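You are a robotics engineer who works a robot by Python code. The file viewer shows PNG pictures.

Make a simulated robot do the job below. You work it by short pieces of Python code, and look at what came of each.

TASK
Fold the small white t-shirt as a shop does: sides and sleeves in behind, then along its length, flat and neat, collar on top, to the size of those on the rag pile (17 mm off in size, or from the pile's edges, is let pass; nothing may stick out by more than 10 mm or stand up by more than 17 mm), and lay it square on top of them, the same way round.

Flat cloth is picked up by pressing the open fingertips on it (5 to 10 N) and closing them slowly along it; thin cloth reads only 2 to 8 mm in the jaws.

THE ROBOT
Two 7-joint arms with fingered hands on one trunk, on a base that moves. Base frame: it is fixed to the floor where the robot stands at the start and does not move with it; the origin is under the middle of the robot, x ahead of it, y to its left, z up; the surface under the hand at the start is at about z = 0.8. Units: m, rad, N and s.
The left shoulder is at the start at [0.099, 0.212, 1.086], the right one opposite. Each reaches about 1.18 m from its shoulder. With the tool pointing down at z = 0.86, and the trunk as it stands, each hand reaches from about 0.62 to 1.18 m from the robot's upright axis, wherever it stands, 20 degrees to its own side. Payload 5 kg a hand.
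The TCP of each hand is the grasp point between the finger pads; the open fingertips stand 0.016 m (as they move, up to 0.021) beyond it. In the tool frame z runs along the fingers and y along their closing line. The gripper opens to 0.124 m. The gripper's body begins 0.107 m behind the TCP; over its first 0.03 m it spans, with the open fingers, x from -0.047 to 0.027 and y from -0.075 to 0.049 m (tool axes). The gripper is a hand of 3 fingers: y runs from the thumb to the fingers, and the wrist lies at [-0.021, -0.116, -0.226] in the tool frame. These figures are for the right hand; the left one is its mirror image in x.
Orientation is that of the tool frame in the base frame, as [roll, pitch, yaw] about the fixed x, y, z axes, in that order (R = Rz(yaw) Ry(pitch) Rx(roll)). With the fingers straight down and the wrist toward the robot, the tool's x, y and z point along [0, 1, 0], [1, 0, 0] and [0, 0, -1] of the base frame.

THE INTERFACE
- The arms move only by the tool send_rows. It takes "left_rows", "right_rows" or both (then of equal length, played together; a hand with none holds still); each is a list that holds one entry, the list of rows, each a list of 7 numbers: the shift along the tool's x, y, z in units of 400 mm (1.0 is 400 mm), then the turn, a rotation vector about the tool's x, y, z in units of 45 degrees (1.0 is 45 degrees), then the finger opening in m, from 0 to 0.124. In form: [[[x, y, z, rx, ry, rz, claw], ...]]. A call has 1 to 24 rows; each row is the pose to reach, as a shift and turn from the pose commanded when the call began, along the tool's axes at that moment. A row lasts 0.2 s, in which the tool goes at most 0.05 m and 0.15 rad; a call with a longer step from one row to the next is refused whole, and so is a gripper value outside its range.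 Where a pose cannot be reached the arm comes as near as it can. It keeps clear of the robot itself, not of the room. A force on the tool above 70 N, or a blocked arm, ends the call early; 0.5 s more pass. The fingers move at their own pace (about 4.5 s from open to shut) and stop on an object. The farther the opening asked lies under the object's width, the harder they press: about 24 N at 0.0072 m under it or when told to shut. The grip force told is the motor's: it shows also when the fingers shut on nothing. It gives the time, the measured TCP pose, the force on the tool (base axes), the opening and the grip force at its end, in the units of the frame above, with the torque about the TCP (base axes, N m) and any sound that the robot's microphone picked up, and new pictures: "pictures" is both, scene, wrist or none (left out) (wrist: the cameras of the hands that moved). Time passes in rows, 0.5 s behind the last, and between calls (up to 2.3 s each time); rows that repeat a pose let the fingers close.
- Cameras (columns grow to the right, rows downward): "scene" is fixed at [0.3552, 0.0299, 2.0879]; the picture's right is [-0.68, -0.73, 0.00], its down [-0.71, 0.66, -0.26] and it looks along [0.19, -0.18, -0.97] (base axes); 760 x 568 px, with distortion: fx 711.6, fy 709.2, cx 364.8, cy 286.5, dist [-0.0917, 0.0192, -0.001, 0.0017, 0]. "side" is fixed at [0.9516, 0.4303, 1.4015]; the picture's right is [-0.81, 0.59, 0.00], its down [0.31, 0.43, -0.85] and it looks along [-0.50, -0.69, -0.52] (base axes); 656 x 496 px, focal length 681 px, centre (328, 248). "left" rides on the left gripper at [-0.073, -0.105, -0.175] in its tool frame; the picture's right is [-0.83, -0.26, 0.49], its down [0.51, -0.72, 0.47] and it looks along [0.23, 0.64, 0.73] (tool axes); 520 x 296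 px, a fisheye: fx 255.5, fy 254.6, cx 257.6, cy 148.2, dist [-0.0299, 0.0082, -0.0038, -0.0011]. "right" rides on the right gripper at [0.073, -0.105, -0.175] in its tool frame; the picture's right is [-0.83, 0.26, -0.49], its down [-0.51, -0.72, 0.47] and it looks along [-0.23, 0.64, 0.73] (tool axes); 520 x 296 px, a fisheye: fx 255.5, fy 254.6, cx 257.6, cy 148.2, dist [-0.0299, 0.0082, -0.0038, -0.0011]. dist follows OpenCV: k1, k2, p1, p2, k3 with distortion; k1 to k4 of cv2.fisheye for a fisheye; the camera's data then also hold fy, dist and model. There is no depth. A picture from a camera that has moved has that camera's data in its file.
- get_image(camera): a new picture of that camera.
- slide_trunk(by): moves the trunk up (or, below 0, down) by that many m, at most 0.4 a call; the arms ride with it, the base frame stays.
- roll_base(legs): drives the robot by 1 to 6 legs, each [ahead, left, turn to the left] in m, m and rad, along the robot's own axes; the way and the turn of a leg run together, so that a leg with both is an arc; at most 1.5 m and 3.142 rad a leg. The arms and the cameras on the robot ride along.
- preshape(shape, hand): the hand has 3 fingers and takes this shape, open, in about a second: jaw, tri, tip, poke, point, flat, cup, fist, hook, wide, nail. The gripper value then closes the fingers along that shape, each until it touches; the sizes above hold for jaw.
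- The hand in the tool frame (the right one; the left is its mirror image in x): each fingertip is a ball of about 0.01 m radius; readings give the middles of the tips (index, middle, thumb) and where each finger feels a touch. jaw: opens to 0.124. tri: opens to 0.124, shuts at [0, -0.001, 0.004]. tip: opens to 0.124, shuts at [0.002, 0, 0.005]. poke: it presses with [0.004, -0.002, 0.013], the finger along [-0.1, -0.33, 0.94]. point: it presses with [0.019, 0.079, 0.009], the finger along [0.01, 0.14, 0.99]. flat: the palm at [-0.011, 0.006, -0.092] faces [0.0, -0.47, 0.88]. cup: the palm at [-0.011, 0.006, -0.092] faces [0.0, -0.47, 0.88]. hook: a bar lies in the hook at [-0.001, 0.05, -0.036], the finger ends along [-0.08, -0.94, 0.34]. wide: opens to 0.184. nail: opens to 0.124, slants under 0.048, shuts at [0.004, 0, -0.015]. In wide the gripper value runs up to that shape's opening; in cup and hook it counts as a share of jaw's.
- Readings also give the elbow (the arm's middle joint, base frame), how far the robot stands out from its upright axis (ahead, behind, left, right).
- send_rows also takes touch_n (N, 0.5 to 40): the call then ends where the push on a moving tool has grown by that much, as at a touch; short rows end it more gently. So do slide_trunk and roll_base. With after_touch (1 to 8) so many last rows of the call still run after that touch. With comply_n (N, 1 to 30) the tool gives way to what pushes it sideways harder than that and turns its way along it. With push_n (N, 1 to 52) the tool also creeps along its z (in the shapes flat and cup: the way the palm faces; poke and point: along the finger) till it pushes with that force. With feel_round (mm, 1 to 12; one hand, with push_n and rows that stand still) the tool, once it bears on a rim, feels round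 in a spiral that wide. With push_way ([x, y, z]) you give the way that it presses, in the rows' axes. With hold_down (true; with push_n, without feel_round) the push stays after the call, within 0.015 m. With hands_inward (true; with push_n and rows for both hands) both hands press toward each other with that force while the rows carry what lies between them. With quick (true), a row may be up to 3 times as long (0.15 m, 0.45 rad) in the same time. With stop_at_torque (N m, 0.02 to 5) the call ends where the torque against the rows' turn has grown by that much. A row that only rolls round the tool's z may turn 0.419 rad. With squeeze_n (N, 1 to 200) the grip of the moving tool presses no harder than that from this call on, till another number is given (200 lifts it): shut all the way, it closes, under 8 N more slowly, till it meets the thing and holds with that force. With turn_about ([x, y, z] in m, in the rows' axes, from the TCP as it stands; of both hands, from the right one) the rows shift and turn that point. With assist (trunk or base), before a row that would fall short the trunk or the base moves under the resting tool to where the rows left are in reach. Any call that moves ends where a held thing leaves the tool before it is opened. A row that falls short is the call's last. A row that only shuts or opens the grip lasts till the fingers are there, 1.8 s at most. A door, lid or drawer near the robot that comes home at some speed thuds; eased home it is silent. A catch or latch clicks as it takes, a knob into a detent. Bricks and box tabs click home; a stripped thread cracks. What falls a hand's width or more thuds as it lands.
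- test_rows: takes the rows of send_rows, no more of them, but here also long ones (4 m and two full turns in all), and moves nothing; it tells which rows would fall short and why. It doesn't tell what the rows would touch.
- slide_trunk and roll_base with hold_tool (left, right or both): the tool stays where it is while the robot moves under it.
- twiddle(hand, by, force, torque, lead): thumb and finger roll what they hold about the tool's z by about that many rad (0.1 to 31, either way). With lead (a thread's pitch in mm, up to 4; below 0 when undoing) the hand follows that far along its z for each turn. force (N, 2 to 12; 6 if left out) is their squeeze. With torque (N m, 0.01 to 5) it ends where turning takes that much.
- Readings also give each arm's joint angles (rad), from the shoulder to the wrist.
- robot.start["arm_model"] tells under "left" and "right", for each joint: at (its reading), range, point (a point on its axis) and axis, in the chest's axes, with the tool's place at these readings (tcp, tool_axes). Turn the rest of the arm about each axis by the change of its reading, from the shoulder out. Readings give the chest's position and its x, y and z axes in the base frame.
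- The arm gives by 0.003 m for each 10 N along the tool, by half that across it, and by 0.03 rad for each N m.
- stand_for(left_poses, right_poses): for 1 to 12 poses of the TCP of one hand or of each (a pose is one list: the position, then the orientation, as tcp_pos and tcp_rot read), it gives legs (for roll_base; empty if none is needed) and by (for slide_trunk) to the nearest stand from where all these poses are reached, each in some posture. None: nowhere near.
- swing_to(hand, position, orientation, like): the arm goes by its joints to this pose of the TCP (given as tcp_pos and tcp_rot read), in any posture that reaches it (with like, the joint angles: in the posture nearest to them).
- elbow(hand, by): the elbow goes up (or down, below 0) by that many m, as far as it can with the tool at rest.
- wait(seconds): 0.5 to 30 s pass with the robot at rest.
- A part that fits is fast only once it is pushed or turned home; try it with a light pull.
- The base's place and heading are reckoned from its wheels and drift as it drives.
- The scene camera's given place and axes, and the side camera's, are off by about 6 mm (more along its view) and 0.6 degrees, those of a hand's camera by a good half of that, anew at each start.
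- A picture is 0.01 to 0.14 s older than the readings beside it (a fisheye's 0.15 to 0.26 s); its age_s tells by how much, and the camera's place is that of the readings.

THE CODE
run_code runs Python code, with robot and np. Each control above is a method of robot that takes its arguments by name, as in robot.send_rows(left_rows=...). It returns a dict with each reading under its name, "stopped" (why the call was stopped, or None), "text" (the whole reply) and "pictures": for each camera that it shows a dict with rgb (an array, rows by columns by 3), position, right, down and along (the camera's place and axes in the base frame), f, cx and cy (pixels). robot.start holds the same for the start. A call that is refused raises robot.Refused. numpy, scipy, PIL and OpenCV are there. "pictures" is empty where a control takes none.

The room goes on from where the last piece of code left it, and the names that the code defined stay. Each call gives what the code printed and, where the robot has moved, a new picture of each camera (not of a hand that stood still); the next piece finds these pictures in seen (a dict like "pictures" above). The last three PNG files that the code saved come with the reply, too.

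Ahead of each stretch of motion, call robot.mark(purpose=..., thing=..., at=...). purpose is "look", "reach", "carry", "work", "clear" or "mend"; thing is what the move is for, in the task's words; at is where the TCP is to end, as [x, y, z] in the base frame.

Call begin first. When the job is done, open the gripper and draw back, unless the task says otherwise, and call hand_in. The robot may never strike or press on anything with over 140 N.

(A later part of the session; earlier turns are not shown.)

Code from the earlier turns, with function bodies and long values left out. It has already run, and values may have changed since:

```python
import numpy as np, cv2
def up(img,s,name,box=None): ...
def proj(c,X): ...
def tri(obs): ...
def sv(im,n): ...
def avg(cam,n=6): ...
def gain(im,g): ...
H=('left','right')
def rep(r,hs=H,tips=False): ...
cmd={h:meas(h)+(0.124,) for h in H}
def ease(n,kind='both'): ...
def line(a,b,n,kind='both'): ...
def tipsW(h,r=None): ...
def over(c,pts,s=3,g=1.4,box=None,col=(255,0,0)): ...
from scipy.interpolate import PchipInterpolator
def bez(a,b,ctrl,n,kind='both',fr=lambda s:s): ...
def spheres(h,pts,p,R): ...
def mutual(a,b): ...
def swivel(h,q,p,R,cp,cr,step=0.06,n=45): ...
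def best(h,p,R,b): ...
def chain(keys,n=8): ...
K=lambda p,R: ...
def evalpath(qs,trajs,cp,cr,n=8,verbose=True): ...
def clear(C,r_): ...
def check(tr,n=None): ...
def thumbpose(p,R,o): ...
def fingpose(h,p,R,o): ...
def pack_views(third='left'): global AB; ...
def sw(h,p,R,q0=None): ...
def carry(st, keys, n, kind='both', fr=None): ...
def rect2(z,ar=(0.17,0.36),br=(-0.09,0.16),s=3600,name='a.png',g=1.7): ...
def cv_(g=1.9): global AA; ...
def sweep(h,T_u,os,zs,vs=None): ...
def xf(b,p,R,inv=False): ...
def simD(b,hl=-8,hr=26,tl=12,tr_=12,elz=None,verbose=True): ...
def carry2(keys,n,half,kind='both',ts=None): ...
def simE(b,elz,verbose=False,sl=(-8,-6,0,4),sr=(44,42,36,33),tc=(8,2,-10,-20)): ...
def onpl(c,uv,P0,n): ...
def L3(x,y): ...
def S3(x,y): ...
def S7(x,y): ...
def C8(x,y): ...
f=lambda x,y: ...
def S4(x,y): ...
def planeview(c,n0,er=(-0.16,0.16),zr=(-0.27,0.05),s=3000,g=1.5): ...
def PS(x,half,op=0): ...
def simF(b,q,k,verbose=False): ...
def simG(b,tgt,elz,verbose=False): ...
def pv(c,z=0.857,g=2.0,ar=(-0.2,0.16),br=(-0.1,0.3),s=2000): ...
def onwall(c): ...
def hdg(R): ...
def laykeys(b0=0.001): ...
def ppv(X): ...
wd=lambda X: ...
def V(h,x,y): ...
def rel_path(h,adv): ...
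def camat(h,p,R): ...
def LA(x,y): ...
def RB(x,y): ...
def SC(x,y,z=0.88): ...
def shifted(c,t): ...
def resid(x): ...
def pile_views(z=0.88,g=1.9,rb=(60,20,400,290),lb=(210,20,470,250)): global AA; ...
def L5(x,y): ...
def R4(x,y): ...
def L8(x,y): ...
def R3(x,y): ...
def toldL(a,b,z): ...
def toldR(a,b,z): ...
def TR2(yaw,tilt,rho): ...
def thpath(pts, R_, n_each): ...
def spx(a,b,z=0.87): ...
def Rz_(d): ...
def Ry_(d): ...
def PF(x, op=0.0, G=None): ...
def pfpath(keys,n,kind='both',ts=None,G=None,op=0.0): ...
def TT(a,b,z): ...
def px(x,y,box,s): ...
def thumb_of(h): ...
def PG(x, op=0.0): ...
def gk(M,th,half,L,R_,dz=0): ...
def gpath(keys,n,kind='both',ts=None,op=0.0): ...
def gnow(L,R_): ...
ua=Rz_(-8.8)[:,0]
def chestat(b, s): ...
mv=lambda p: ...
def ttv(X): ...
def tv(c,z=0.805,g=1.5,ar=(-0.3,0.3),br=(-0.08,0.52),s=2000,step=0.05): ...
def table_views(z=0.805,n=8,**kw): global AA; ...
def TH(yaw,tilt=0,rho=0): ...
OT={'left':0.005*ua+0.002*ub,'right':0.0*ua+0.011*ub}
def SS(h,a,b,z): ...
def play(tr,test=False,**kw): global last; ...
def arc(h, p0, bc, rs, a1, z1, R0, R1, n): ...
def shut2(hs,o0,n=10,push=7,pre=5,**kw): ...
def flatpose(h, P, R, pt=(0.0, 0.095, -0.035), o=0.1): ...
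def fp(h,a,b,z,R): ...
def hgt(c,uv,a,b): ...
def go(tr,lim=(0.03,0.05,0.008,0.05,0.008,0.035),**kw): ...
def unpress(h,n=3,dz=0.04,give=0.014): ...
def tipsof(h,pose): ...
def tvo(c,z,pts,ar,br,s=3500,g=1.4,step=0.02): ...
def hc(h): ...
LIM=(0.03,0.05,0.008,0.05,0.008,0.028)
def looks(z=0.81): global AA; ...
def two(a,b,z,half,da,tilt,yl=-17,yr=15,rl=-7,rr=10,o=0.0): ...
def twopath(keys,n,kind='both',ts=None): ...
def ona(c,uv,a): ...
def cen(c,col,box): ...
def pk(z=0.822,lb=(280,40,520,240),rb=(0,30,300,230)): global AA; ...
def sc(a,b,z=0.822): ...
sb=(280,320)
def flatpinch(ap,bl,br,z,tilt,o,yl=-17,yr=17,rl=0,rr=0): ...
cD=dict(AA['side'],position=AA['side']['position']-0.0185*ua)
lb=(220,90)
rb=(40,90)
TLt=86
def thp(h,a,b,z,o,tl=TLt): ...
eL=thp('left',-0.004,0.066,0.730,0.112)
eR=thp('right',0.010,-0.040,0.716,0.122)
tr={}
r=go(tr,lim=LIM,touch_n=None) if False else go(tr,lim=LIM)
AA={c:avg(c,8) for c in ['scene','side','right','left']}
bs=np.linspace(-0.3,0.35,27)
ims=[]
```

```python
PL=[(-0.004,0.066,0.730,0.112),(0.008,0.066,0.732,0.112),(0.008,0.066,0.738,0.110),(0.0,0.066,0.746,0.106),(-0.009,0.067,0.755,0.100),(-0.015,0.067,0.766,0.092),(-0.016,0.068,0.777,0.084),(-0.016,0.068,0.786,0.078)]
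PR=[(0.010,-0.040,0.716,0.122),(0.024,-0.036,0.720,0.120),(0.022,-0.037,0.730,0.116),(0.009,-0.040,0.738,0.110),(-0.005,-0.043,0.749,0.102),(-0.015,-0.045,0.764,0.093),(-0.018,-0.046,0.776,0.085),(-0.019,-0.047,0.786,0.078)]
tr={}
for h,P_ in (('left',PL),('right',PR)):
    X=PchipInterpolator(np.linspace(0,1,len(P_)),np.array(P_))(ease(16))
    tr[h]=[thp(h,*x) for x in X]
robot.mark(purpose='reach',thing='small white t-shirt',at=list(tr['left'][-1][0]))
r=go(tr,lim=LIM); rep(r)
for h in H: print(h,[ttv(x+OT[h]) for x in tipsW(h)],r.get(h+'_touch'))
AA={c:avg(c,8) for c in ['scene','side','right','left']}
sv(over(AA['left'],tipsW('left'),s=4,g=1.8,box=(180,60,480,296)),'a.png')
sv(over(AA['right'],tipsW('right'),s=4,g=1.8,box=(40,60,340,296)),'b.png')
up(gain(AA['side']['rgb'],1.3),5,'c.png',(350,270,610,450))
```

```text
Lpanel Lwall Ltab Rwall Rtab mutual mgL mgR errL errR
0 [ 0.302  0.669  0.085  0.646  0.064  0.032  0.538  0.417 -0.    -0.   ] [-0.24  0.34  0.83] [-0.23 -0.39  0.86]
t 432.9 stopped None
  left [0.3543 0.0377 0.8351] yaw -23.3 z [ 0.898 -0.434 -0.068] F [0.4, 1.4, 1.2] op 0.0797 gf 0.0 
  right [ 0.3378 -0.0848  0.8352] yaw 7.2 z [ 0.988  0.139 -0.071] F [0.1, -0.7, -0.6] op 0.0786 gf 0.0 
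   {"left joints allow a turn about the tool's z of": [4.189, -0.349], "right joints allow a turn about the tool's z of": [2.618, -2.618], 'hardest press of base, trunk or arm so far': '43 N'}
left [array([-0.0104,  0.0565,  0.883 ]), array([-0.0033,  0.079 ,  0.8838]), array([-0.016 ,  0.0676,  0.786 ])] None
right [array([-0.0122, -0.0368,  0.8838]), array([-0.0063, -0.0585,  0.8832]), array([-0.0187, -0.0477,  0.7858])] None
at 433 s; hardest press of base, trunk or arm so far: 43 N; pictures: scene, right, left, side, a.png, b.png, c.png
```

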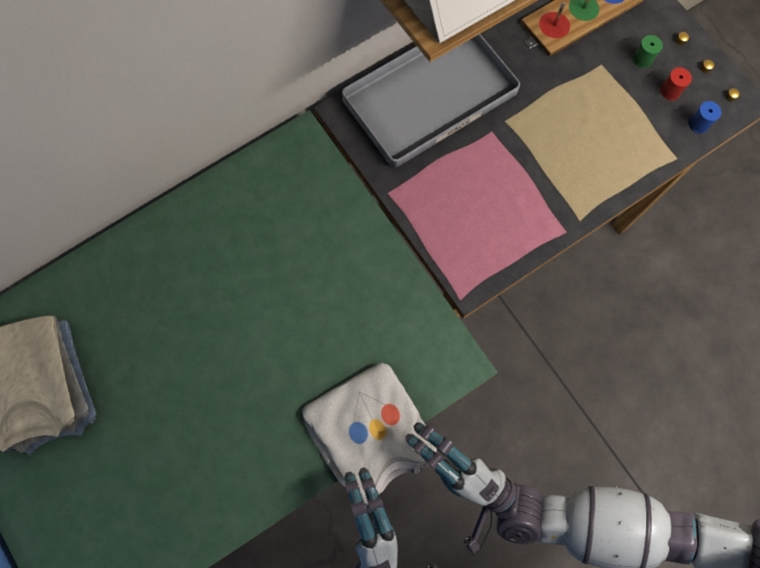

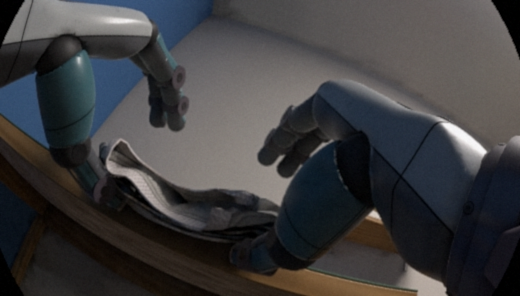

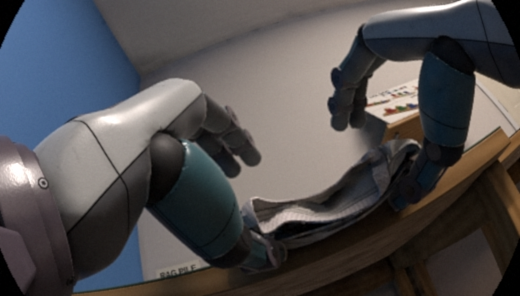

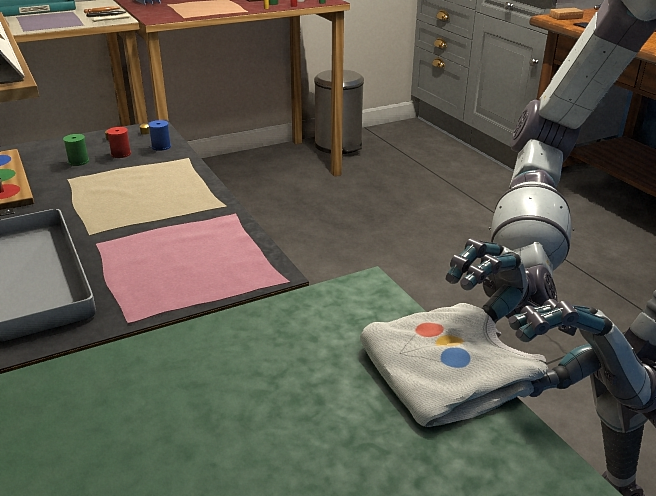

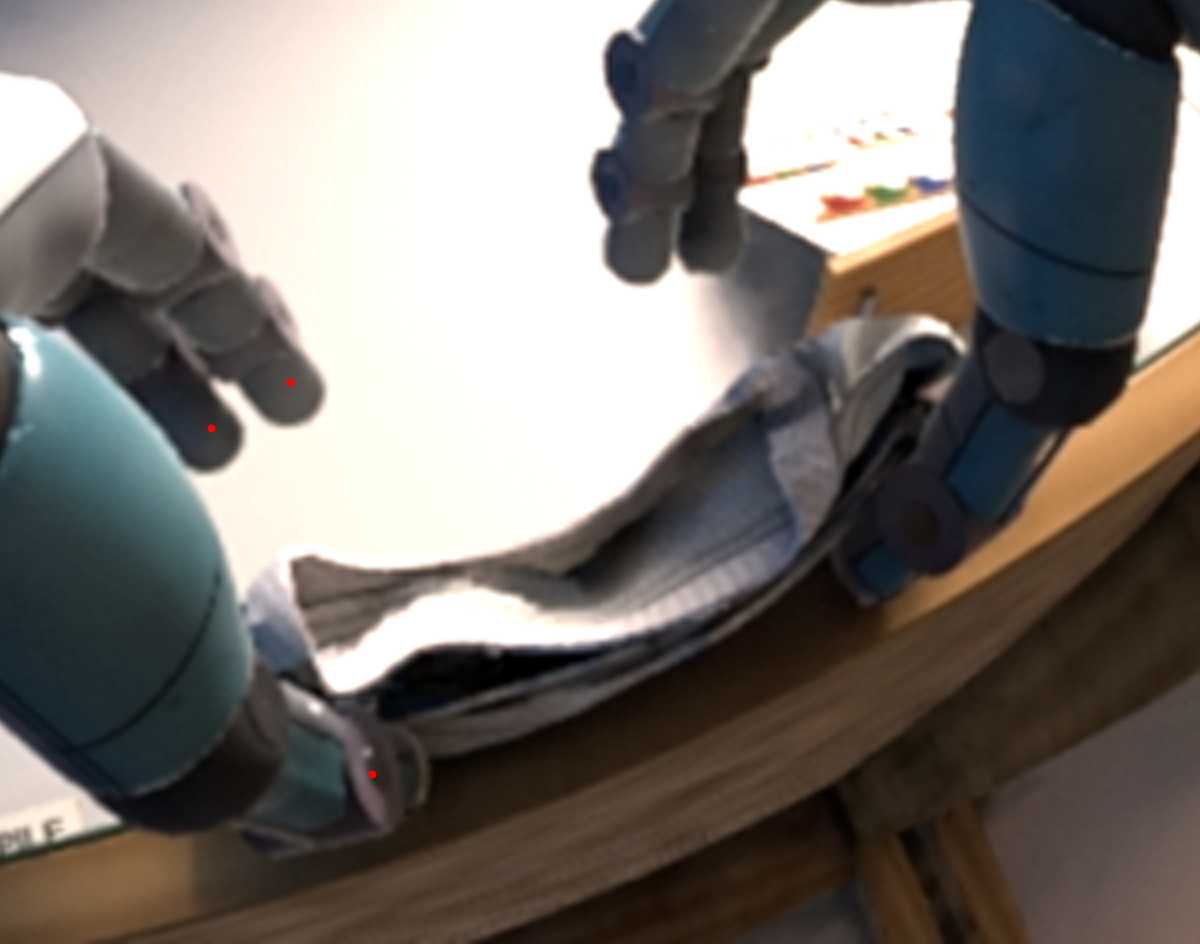

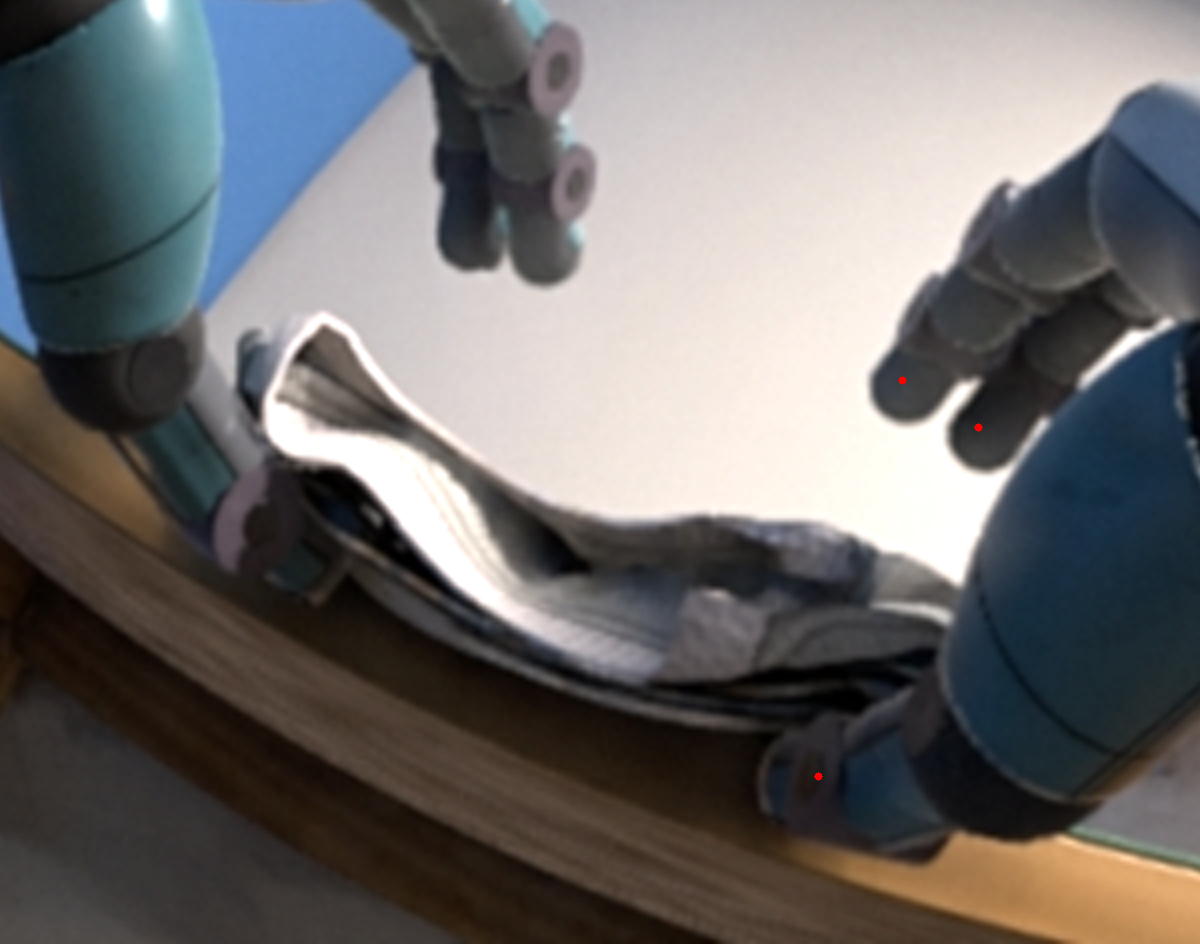

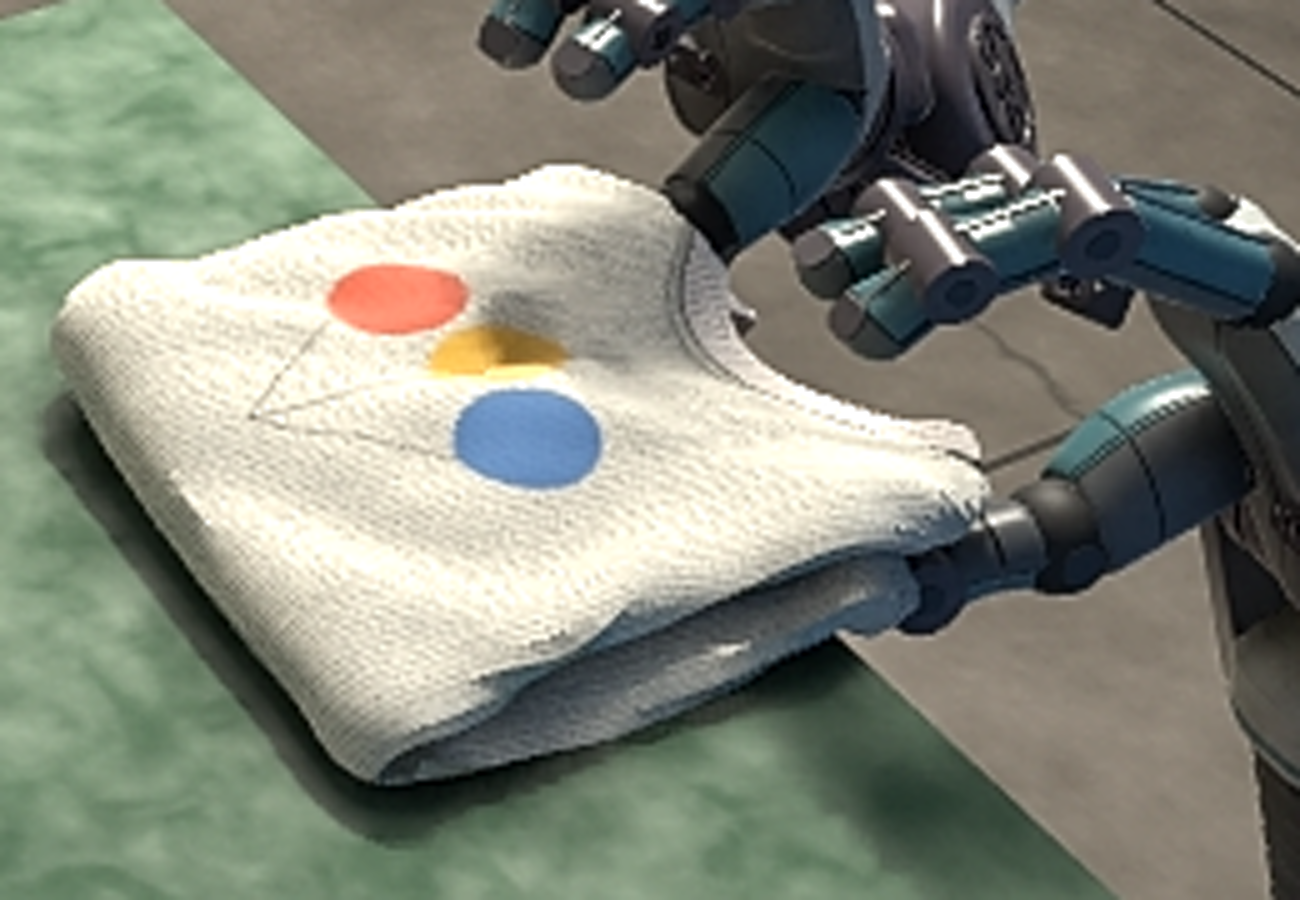

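```python
AA={c:avg(c,16) for c in ['side','right','left','scene']}
cD=dict(AA['side'],position=AA['side']['position']-0.0185*ua)
def gam(im,g=0.6,k=1.2): return (np.clip(im/255.*k,0,1)**g*255).astype(np.uint8)
def zoom(c,box,s,pts=(),g=0.6,k=1.2):
    c2=dict(c,rgb=gam(c['rgb'],g,k)); return over(c2,list(pts),s=s,g=1,box=box)
sv(zoom(cD,(470,350,580,425),11,[tipsW('left')[2]+OT['left']],0.7,1.3),'a.png')
sv(zoom(AA['right'],(75,125,185,230),10,[tipsW('left')[2]+OT['left']-OT['right']],0.5,1.8),'b.png')
sv(zoom(AA['left'],(225,180,335,280),10,[tipsW('left')[2]],0.5,1.8),'c.png')
```

```text
at 433 s; hardest press of base, trunk or arm so far: 43 N; pictures: a.png, b.png, c.png
```

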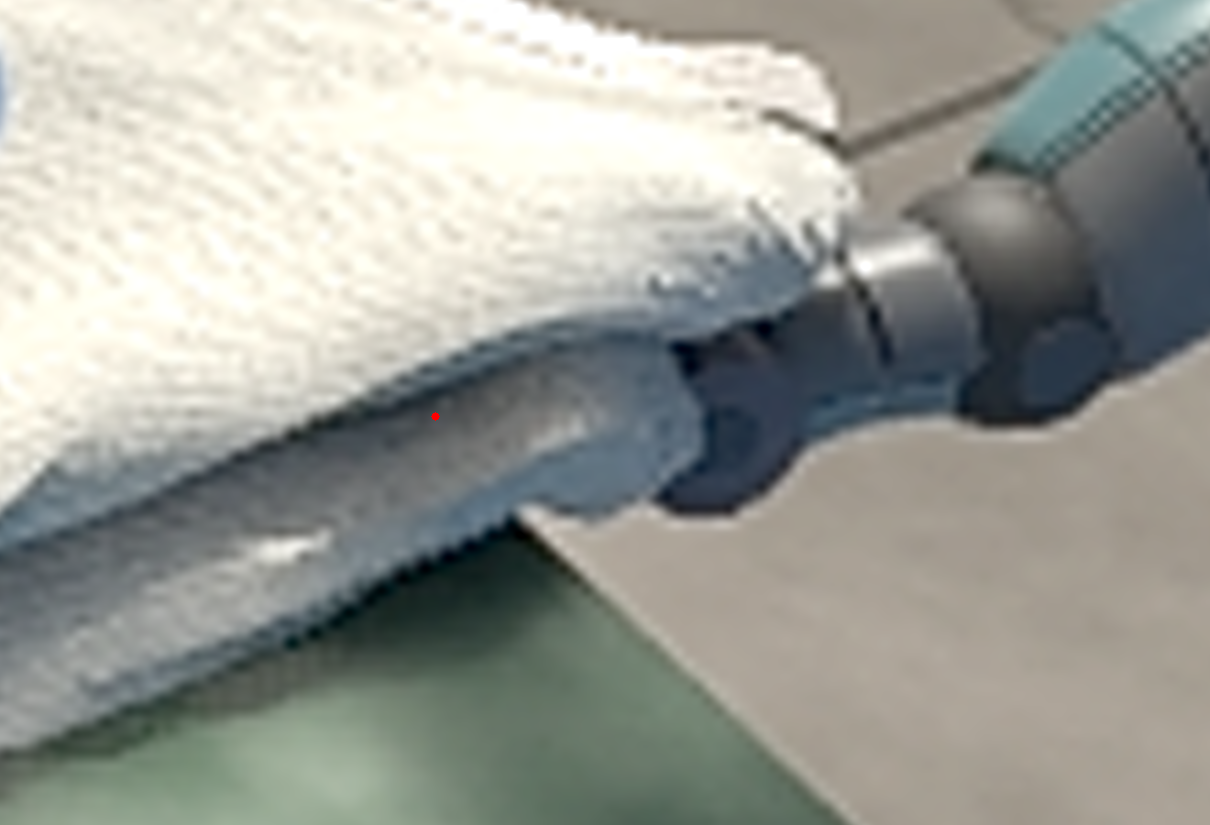

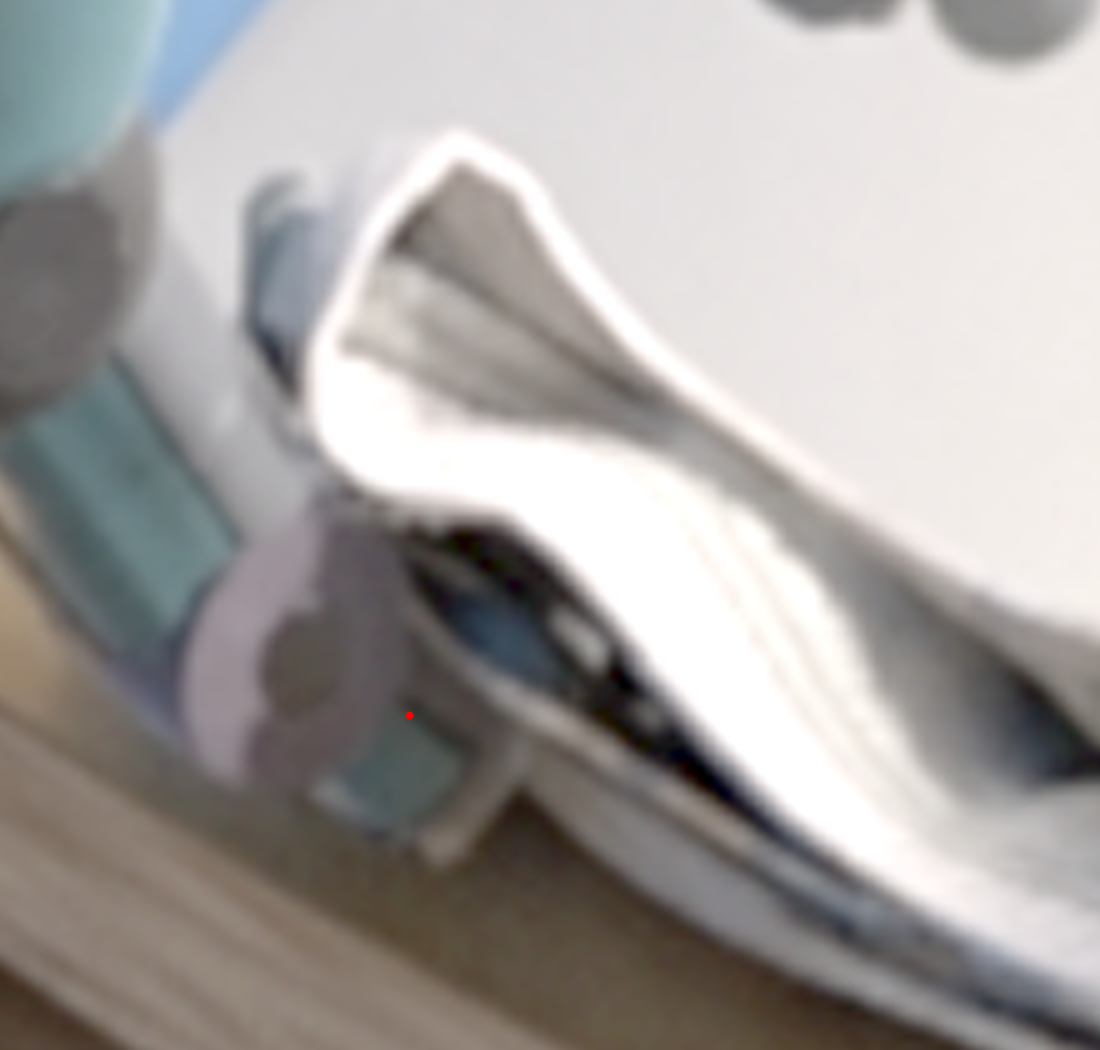

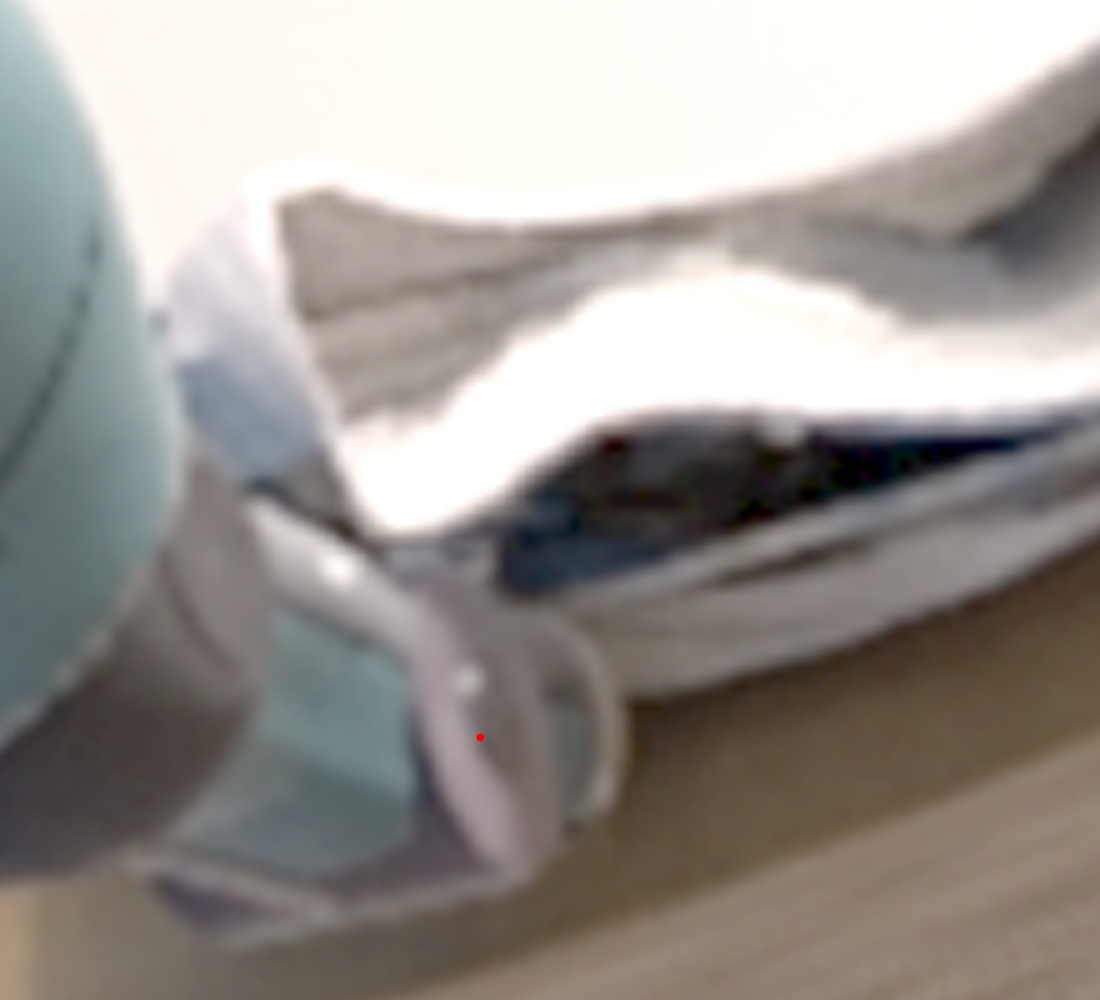

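```python
tr={}
for h,(a,b) in (('left',(-0.016,0.068)),('right',(-0.019,-0.047))):
    n=14
    tr[h]=[thp(h,a+0.001*i/n,b+(0.002 if h=='left' else 0)*i/n,0.786+0.011*(i/n),0.078*(1-i/n),TLt-4*i/n) for i in range(1,n+1)]
    tr[h]+=[tr[h][-1]]*3
robot.mark(purpose='reach',thing='small white t-shirt',at=list(tr['left'][-1][0]))
r=go(tr,lim=LIM); rep(r,H,True)
for h in H: print(h,[ttv(x+OT[h]) for x in tipsW(h)],r.get(h+'_touch'))
AA={c:avg(c,8) for c in ['scene','side','right','left']}
sv(np.vstack([zoom(AA['left'],(200,110,480,280),4,(),0.6,1.5),zoom(AA['right'],(40,110,320,280),4,(),0.6,1.5)]),'a.png')
sv(tv(AA['scene'],0.822,ar=(-0.15,0.15),br=(-0.12,0.18),s=3000,step=0.02,g=1.25),'b.png')
up(gain(AA['side']['rgb'],1.3),5,'c.png',(350,270,610,450))
```

```text
Lpanel Lwall Ltab Rwall Rtab mutual mgL mgR errL errR
0 [ 0.299  0.693  0.111  0.689  0.109  0.043  0.551  0.505 -0.    -0.   ] [-0.24  0.34  0.83] [-0.24 -0.39  0.86]
t 436.8 stopped None
  left [0.3541 0.0401 0.8073] yaw -25.9 z [ 0.892 -0.433 -0.133] F [0.3, 1.3, 1.9] op 0.0089 gf 24.1 [[-0.0091, 0.0117, 0.004], [0.0148, 0.011, 0.0027], [-0.0025, -0.0105, 0.0021]]
  right [ 0.3377 -0.0851  0.8082] yaw 6.7 z [ 0.981  0.138 -0.137] F [0.0, -0.5, 0.8] op 0.0043 gf 23.8 [[0.0104, 0.0094, 0.0041], [-0.0144, 0.011, 0.0041], [0.0002, -0.0133, 0.0033]]
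   {'left_mean force': [0.32, 1.11, 1.98], 'right_mean force': [0.35, -0.28, 0.23], "left joints allow a turn about the tool's z of": [4.189, -0.349], "right joints allow a turn about the tool's z of": [2.094, -2.618], 'hardest press of base, trunk or arm so far': '43 N'}
left [array([-0.0139,  0.0593,  0.8184]), array([-0.0082,  0.0825,  0.8178]), array([-0.0166,  0.067 ,  0.7966])] None
right [array([-0.0164, -0.0362,  0.817 ]), array([-0.0091, -0.0598,  0.8185]), array([-0.0172, -0.047 ,  0.7946])] None
at 437 s; hardest press of base, trunk or arm so far: 43 N; pictures: scene, right, left, side, a.png, b.png, c.png
```

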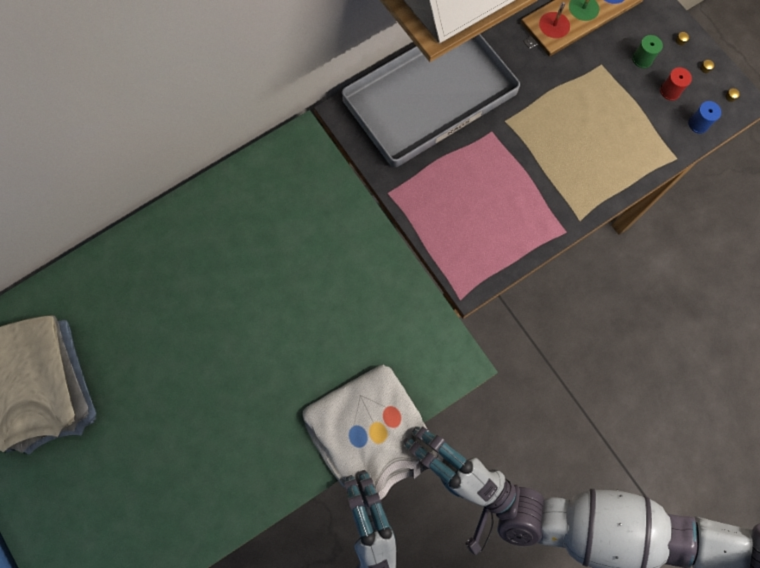

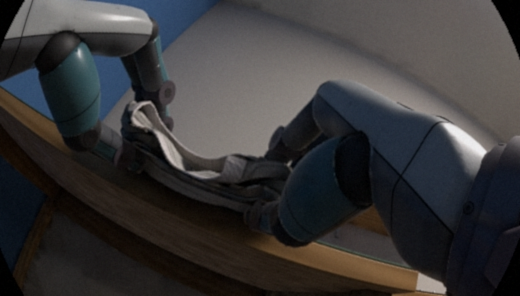

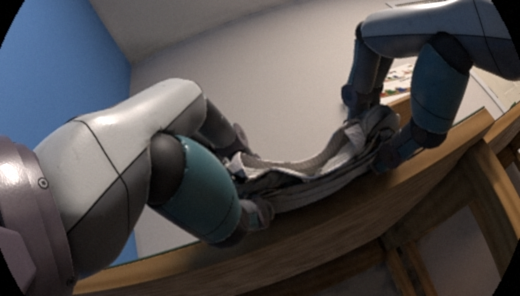

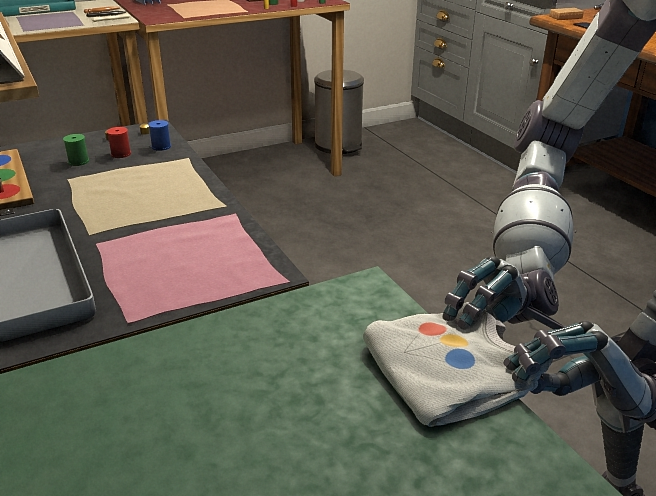

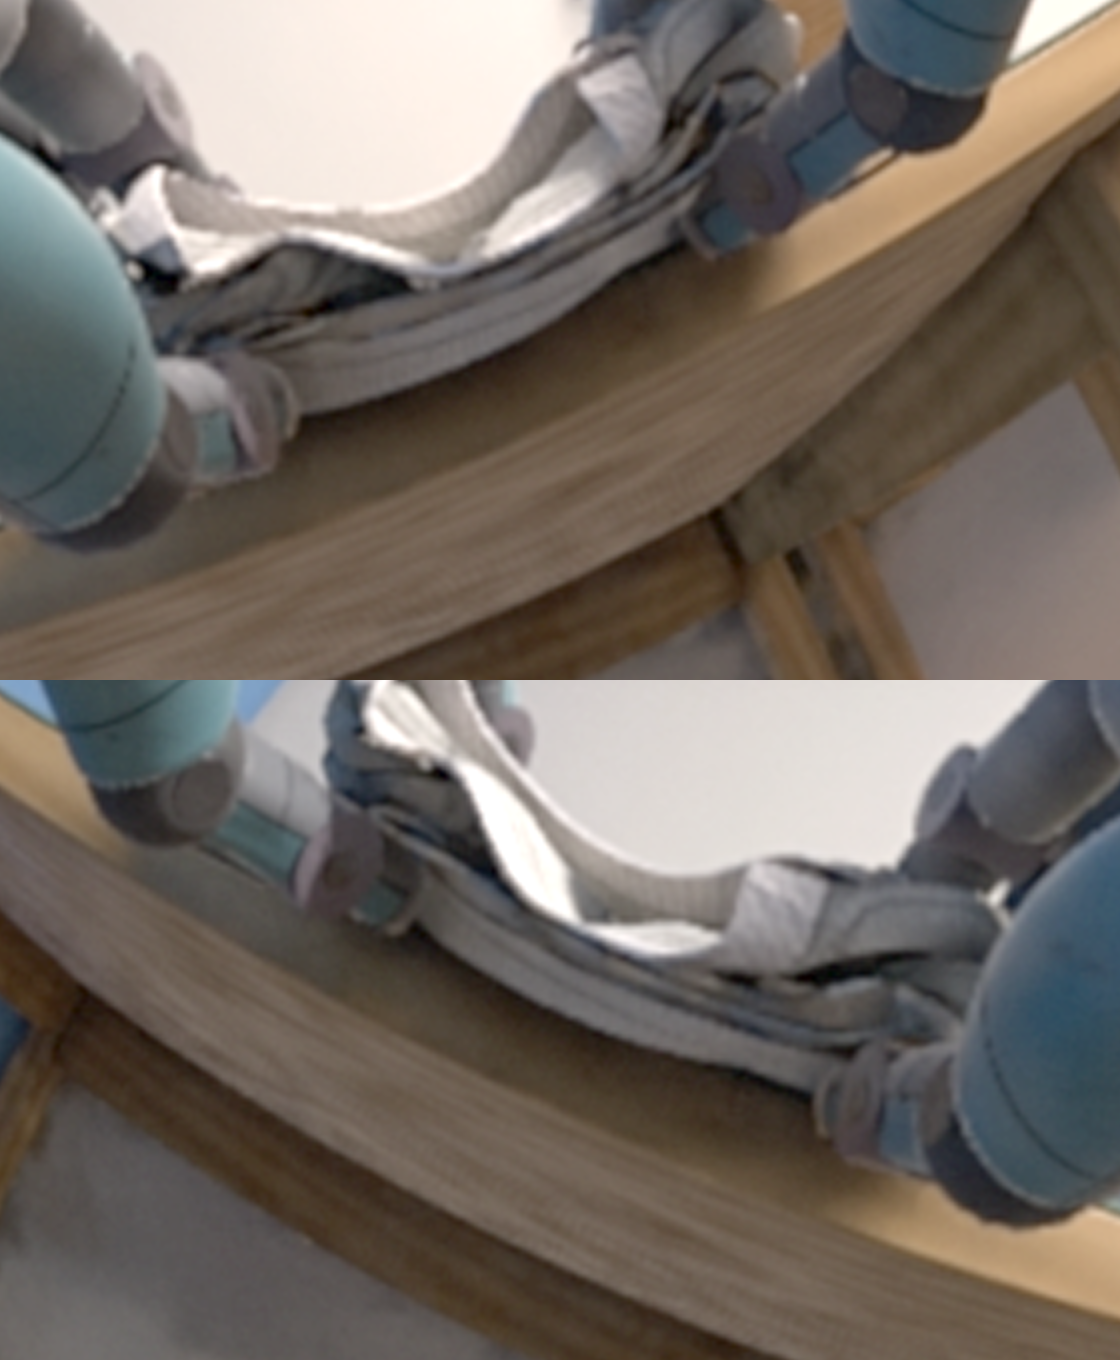

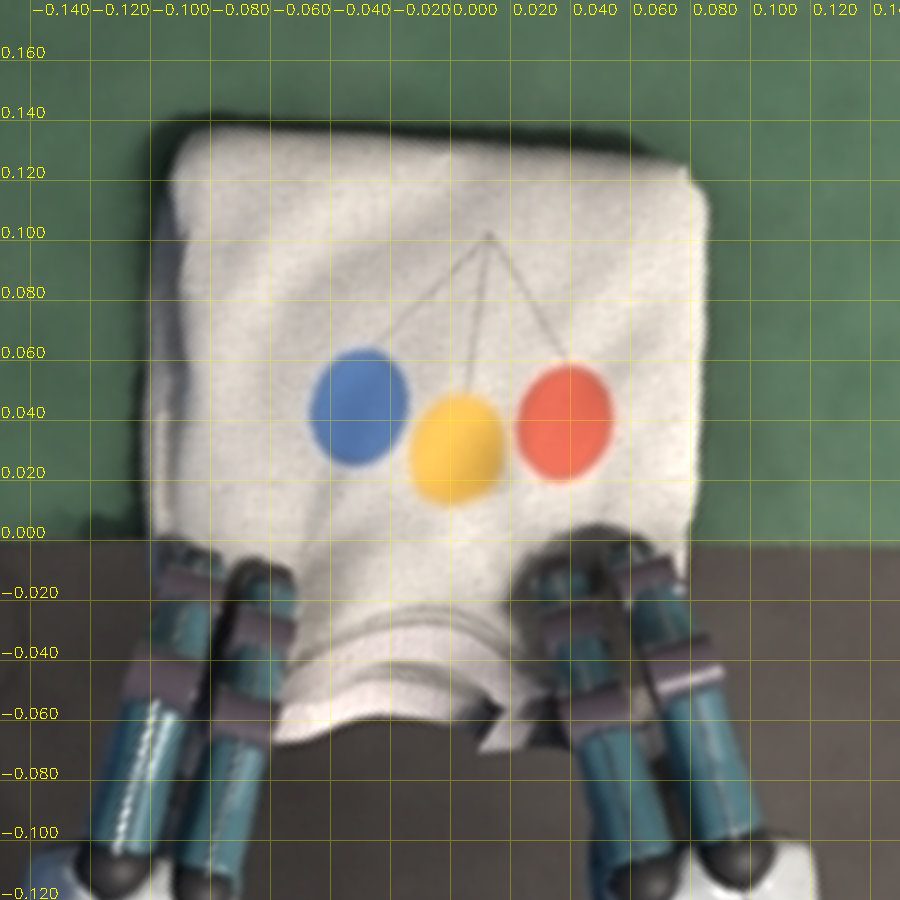

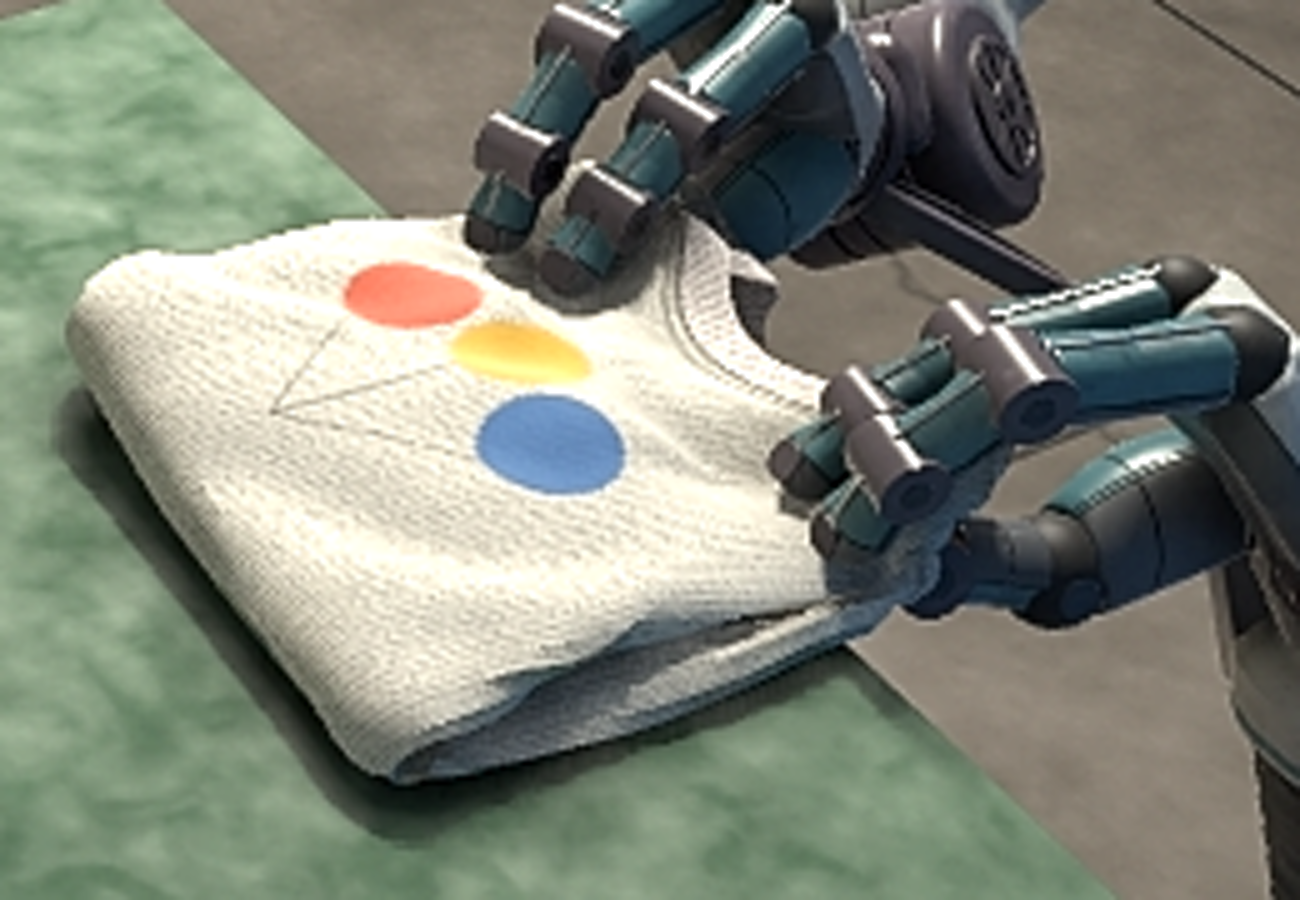

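```python
AA={c:avg(c,6) for c in ['scene','side','right','left']}
up(gain(AA['scene']['rgb'],1.2),2,'a.png')
up(gain(AA['side']['rgb'],1.2),2,'b.png')
sv(np.vstack([over(AA['left'],[],s=2,g=1.4),over(AA['right'],[],s=2,g=1.4)]),'c.png')
```

```text
at 437 s; hardest press of base, trunk or arm so far: 43 N; pictures: a.png, b.png, c.png
```

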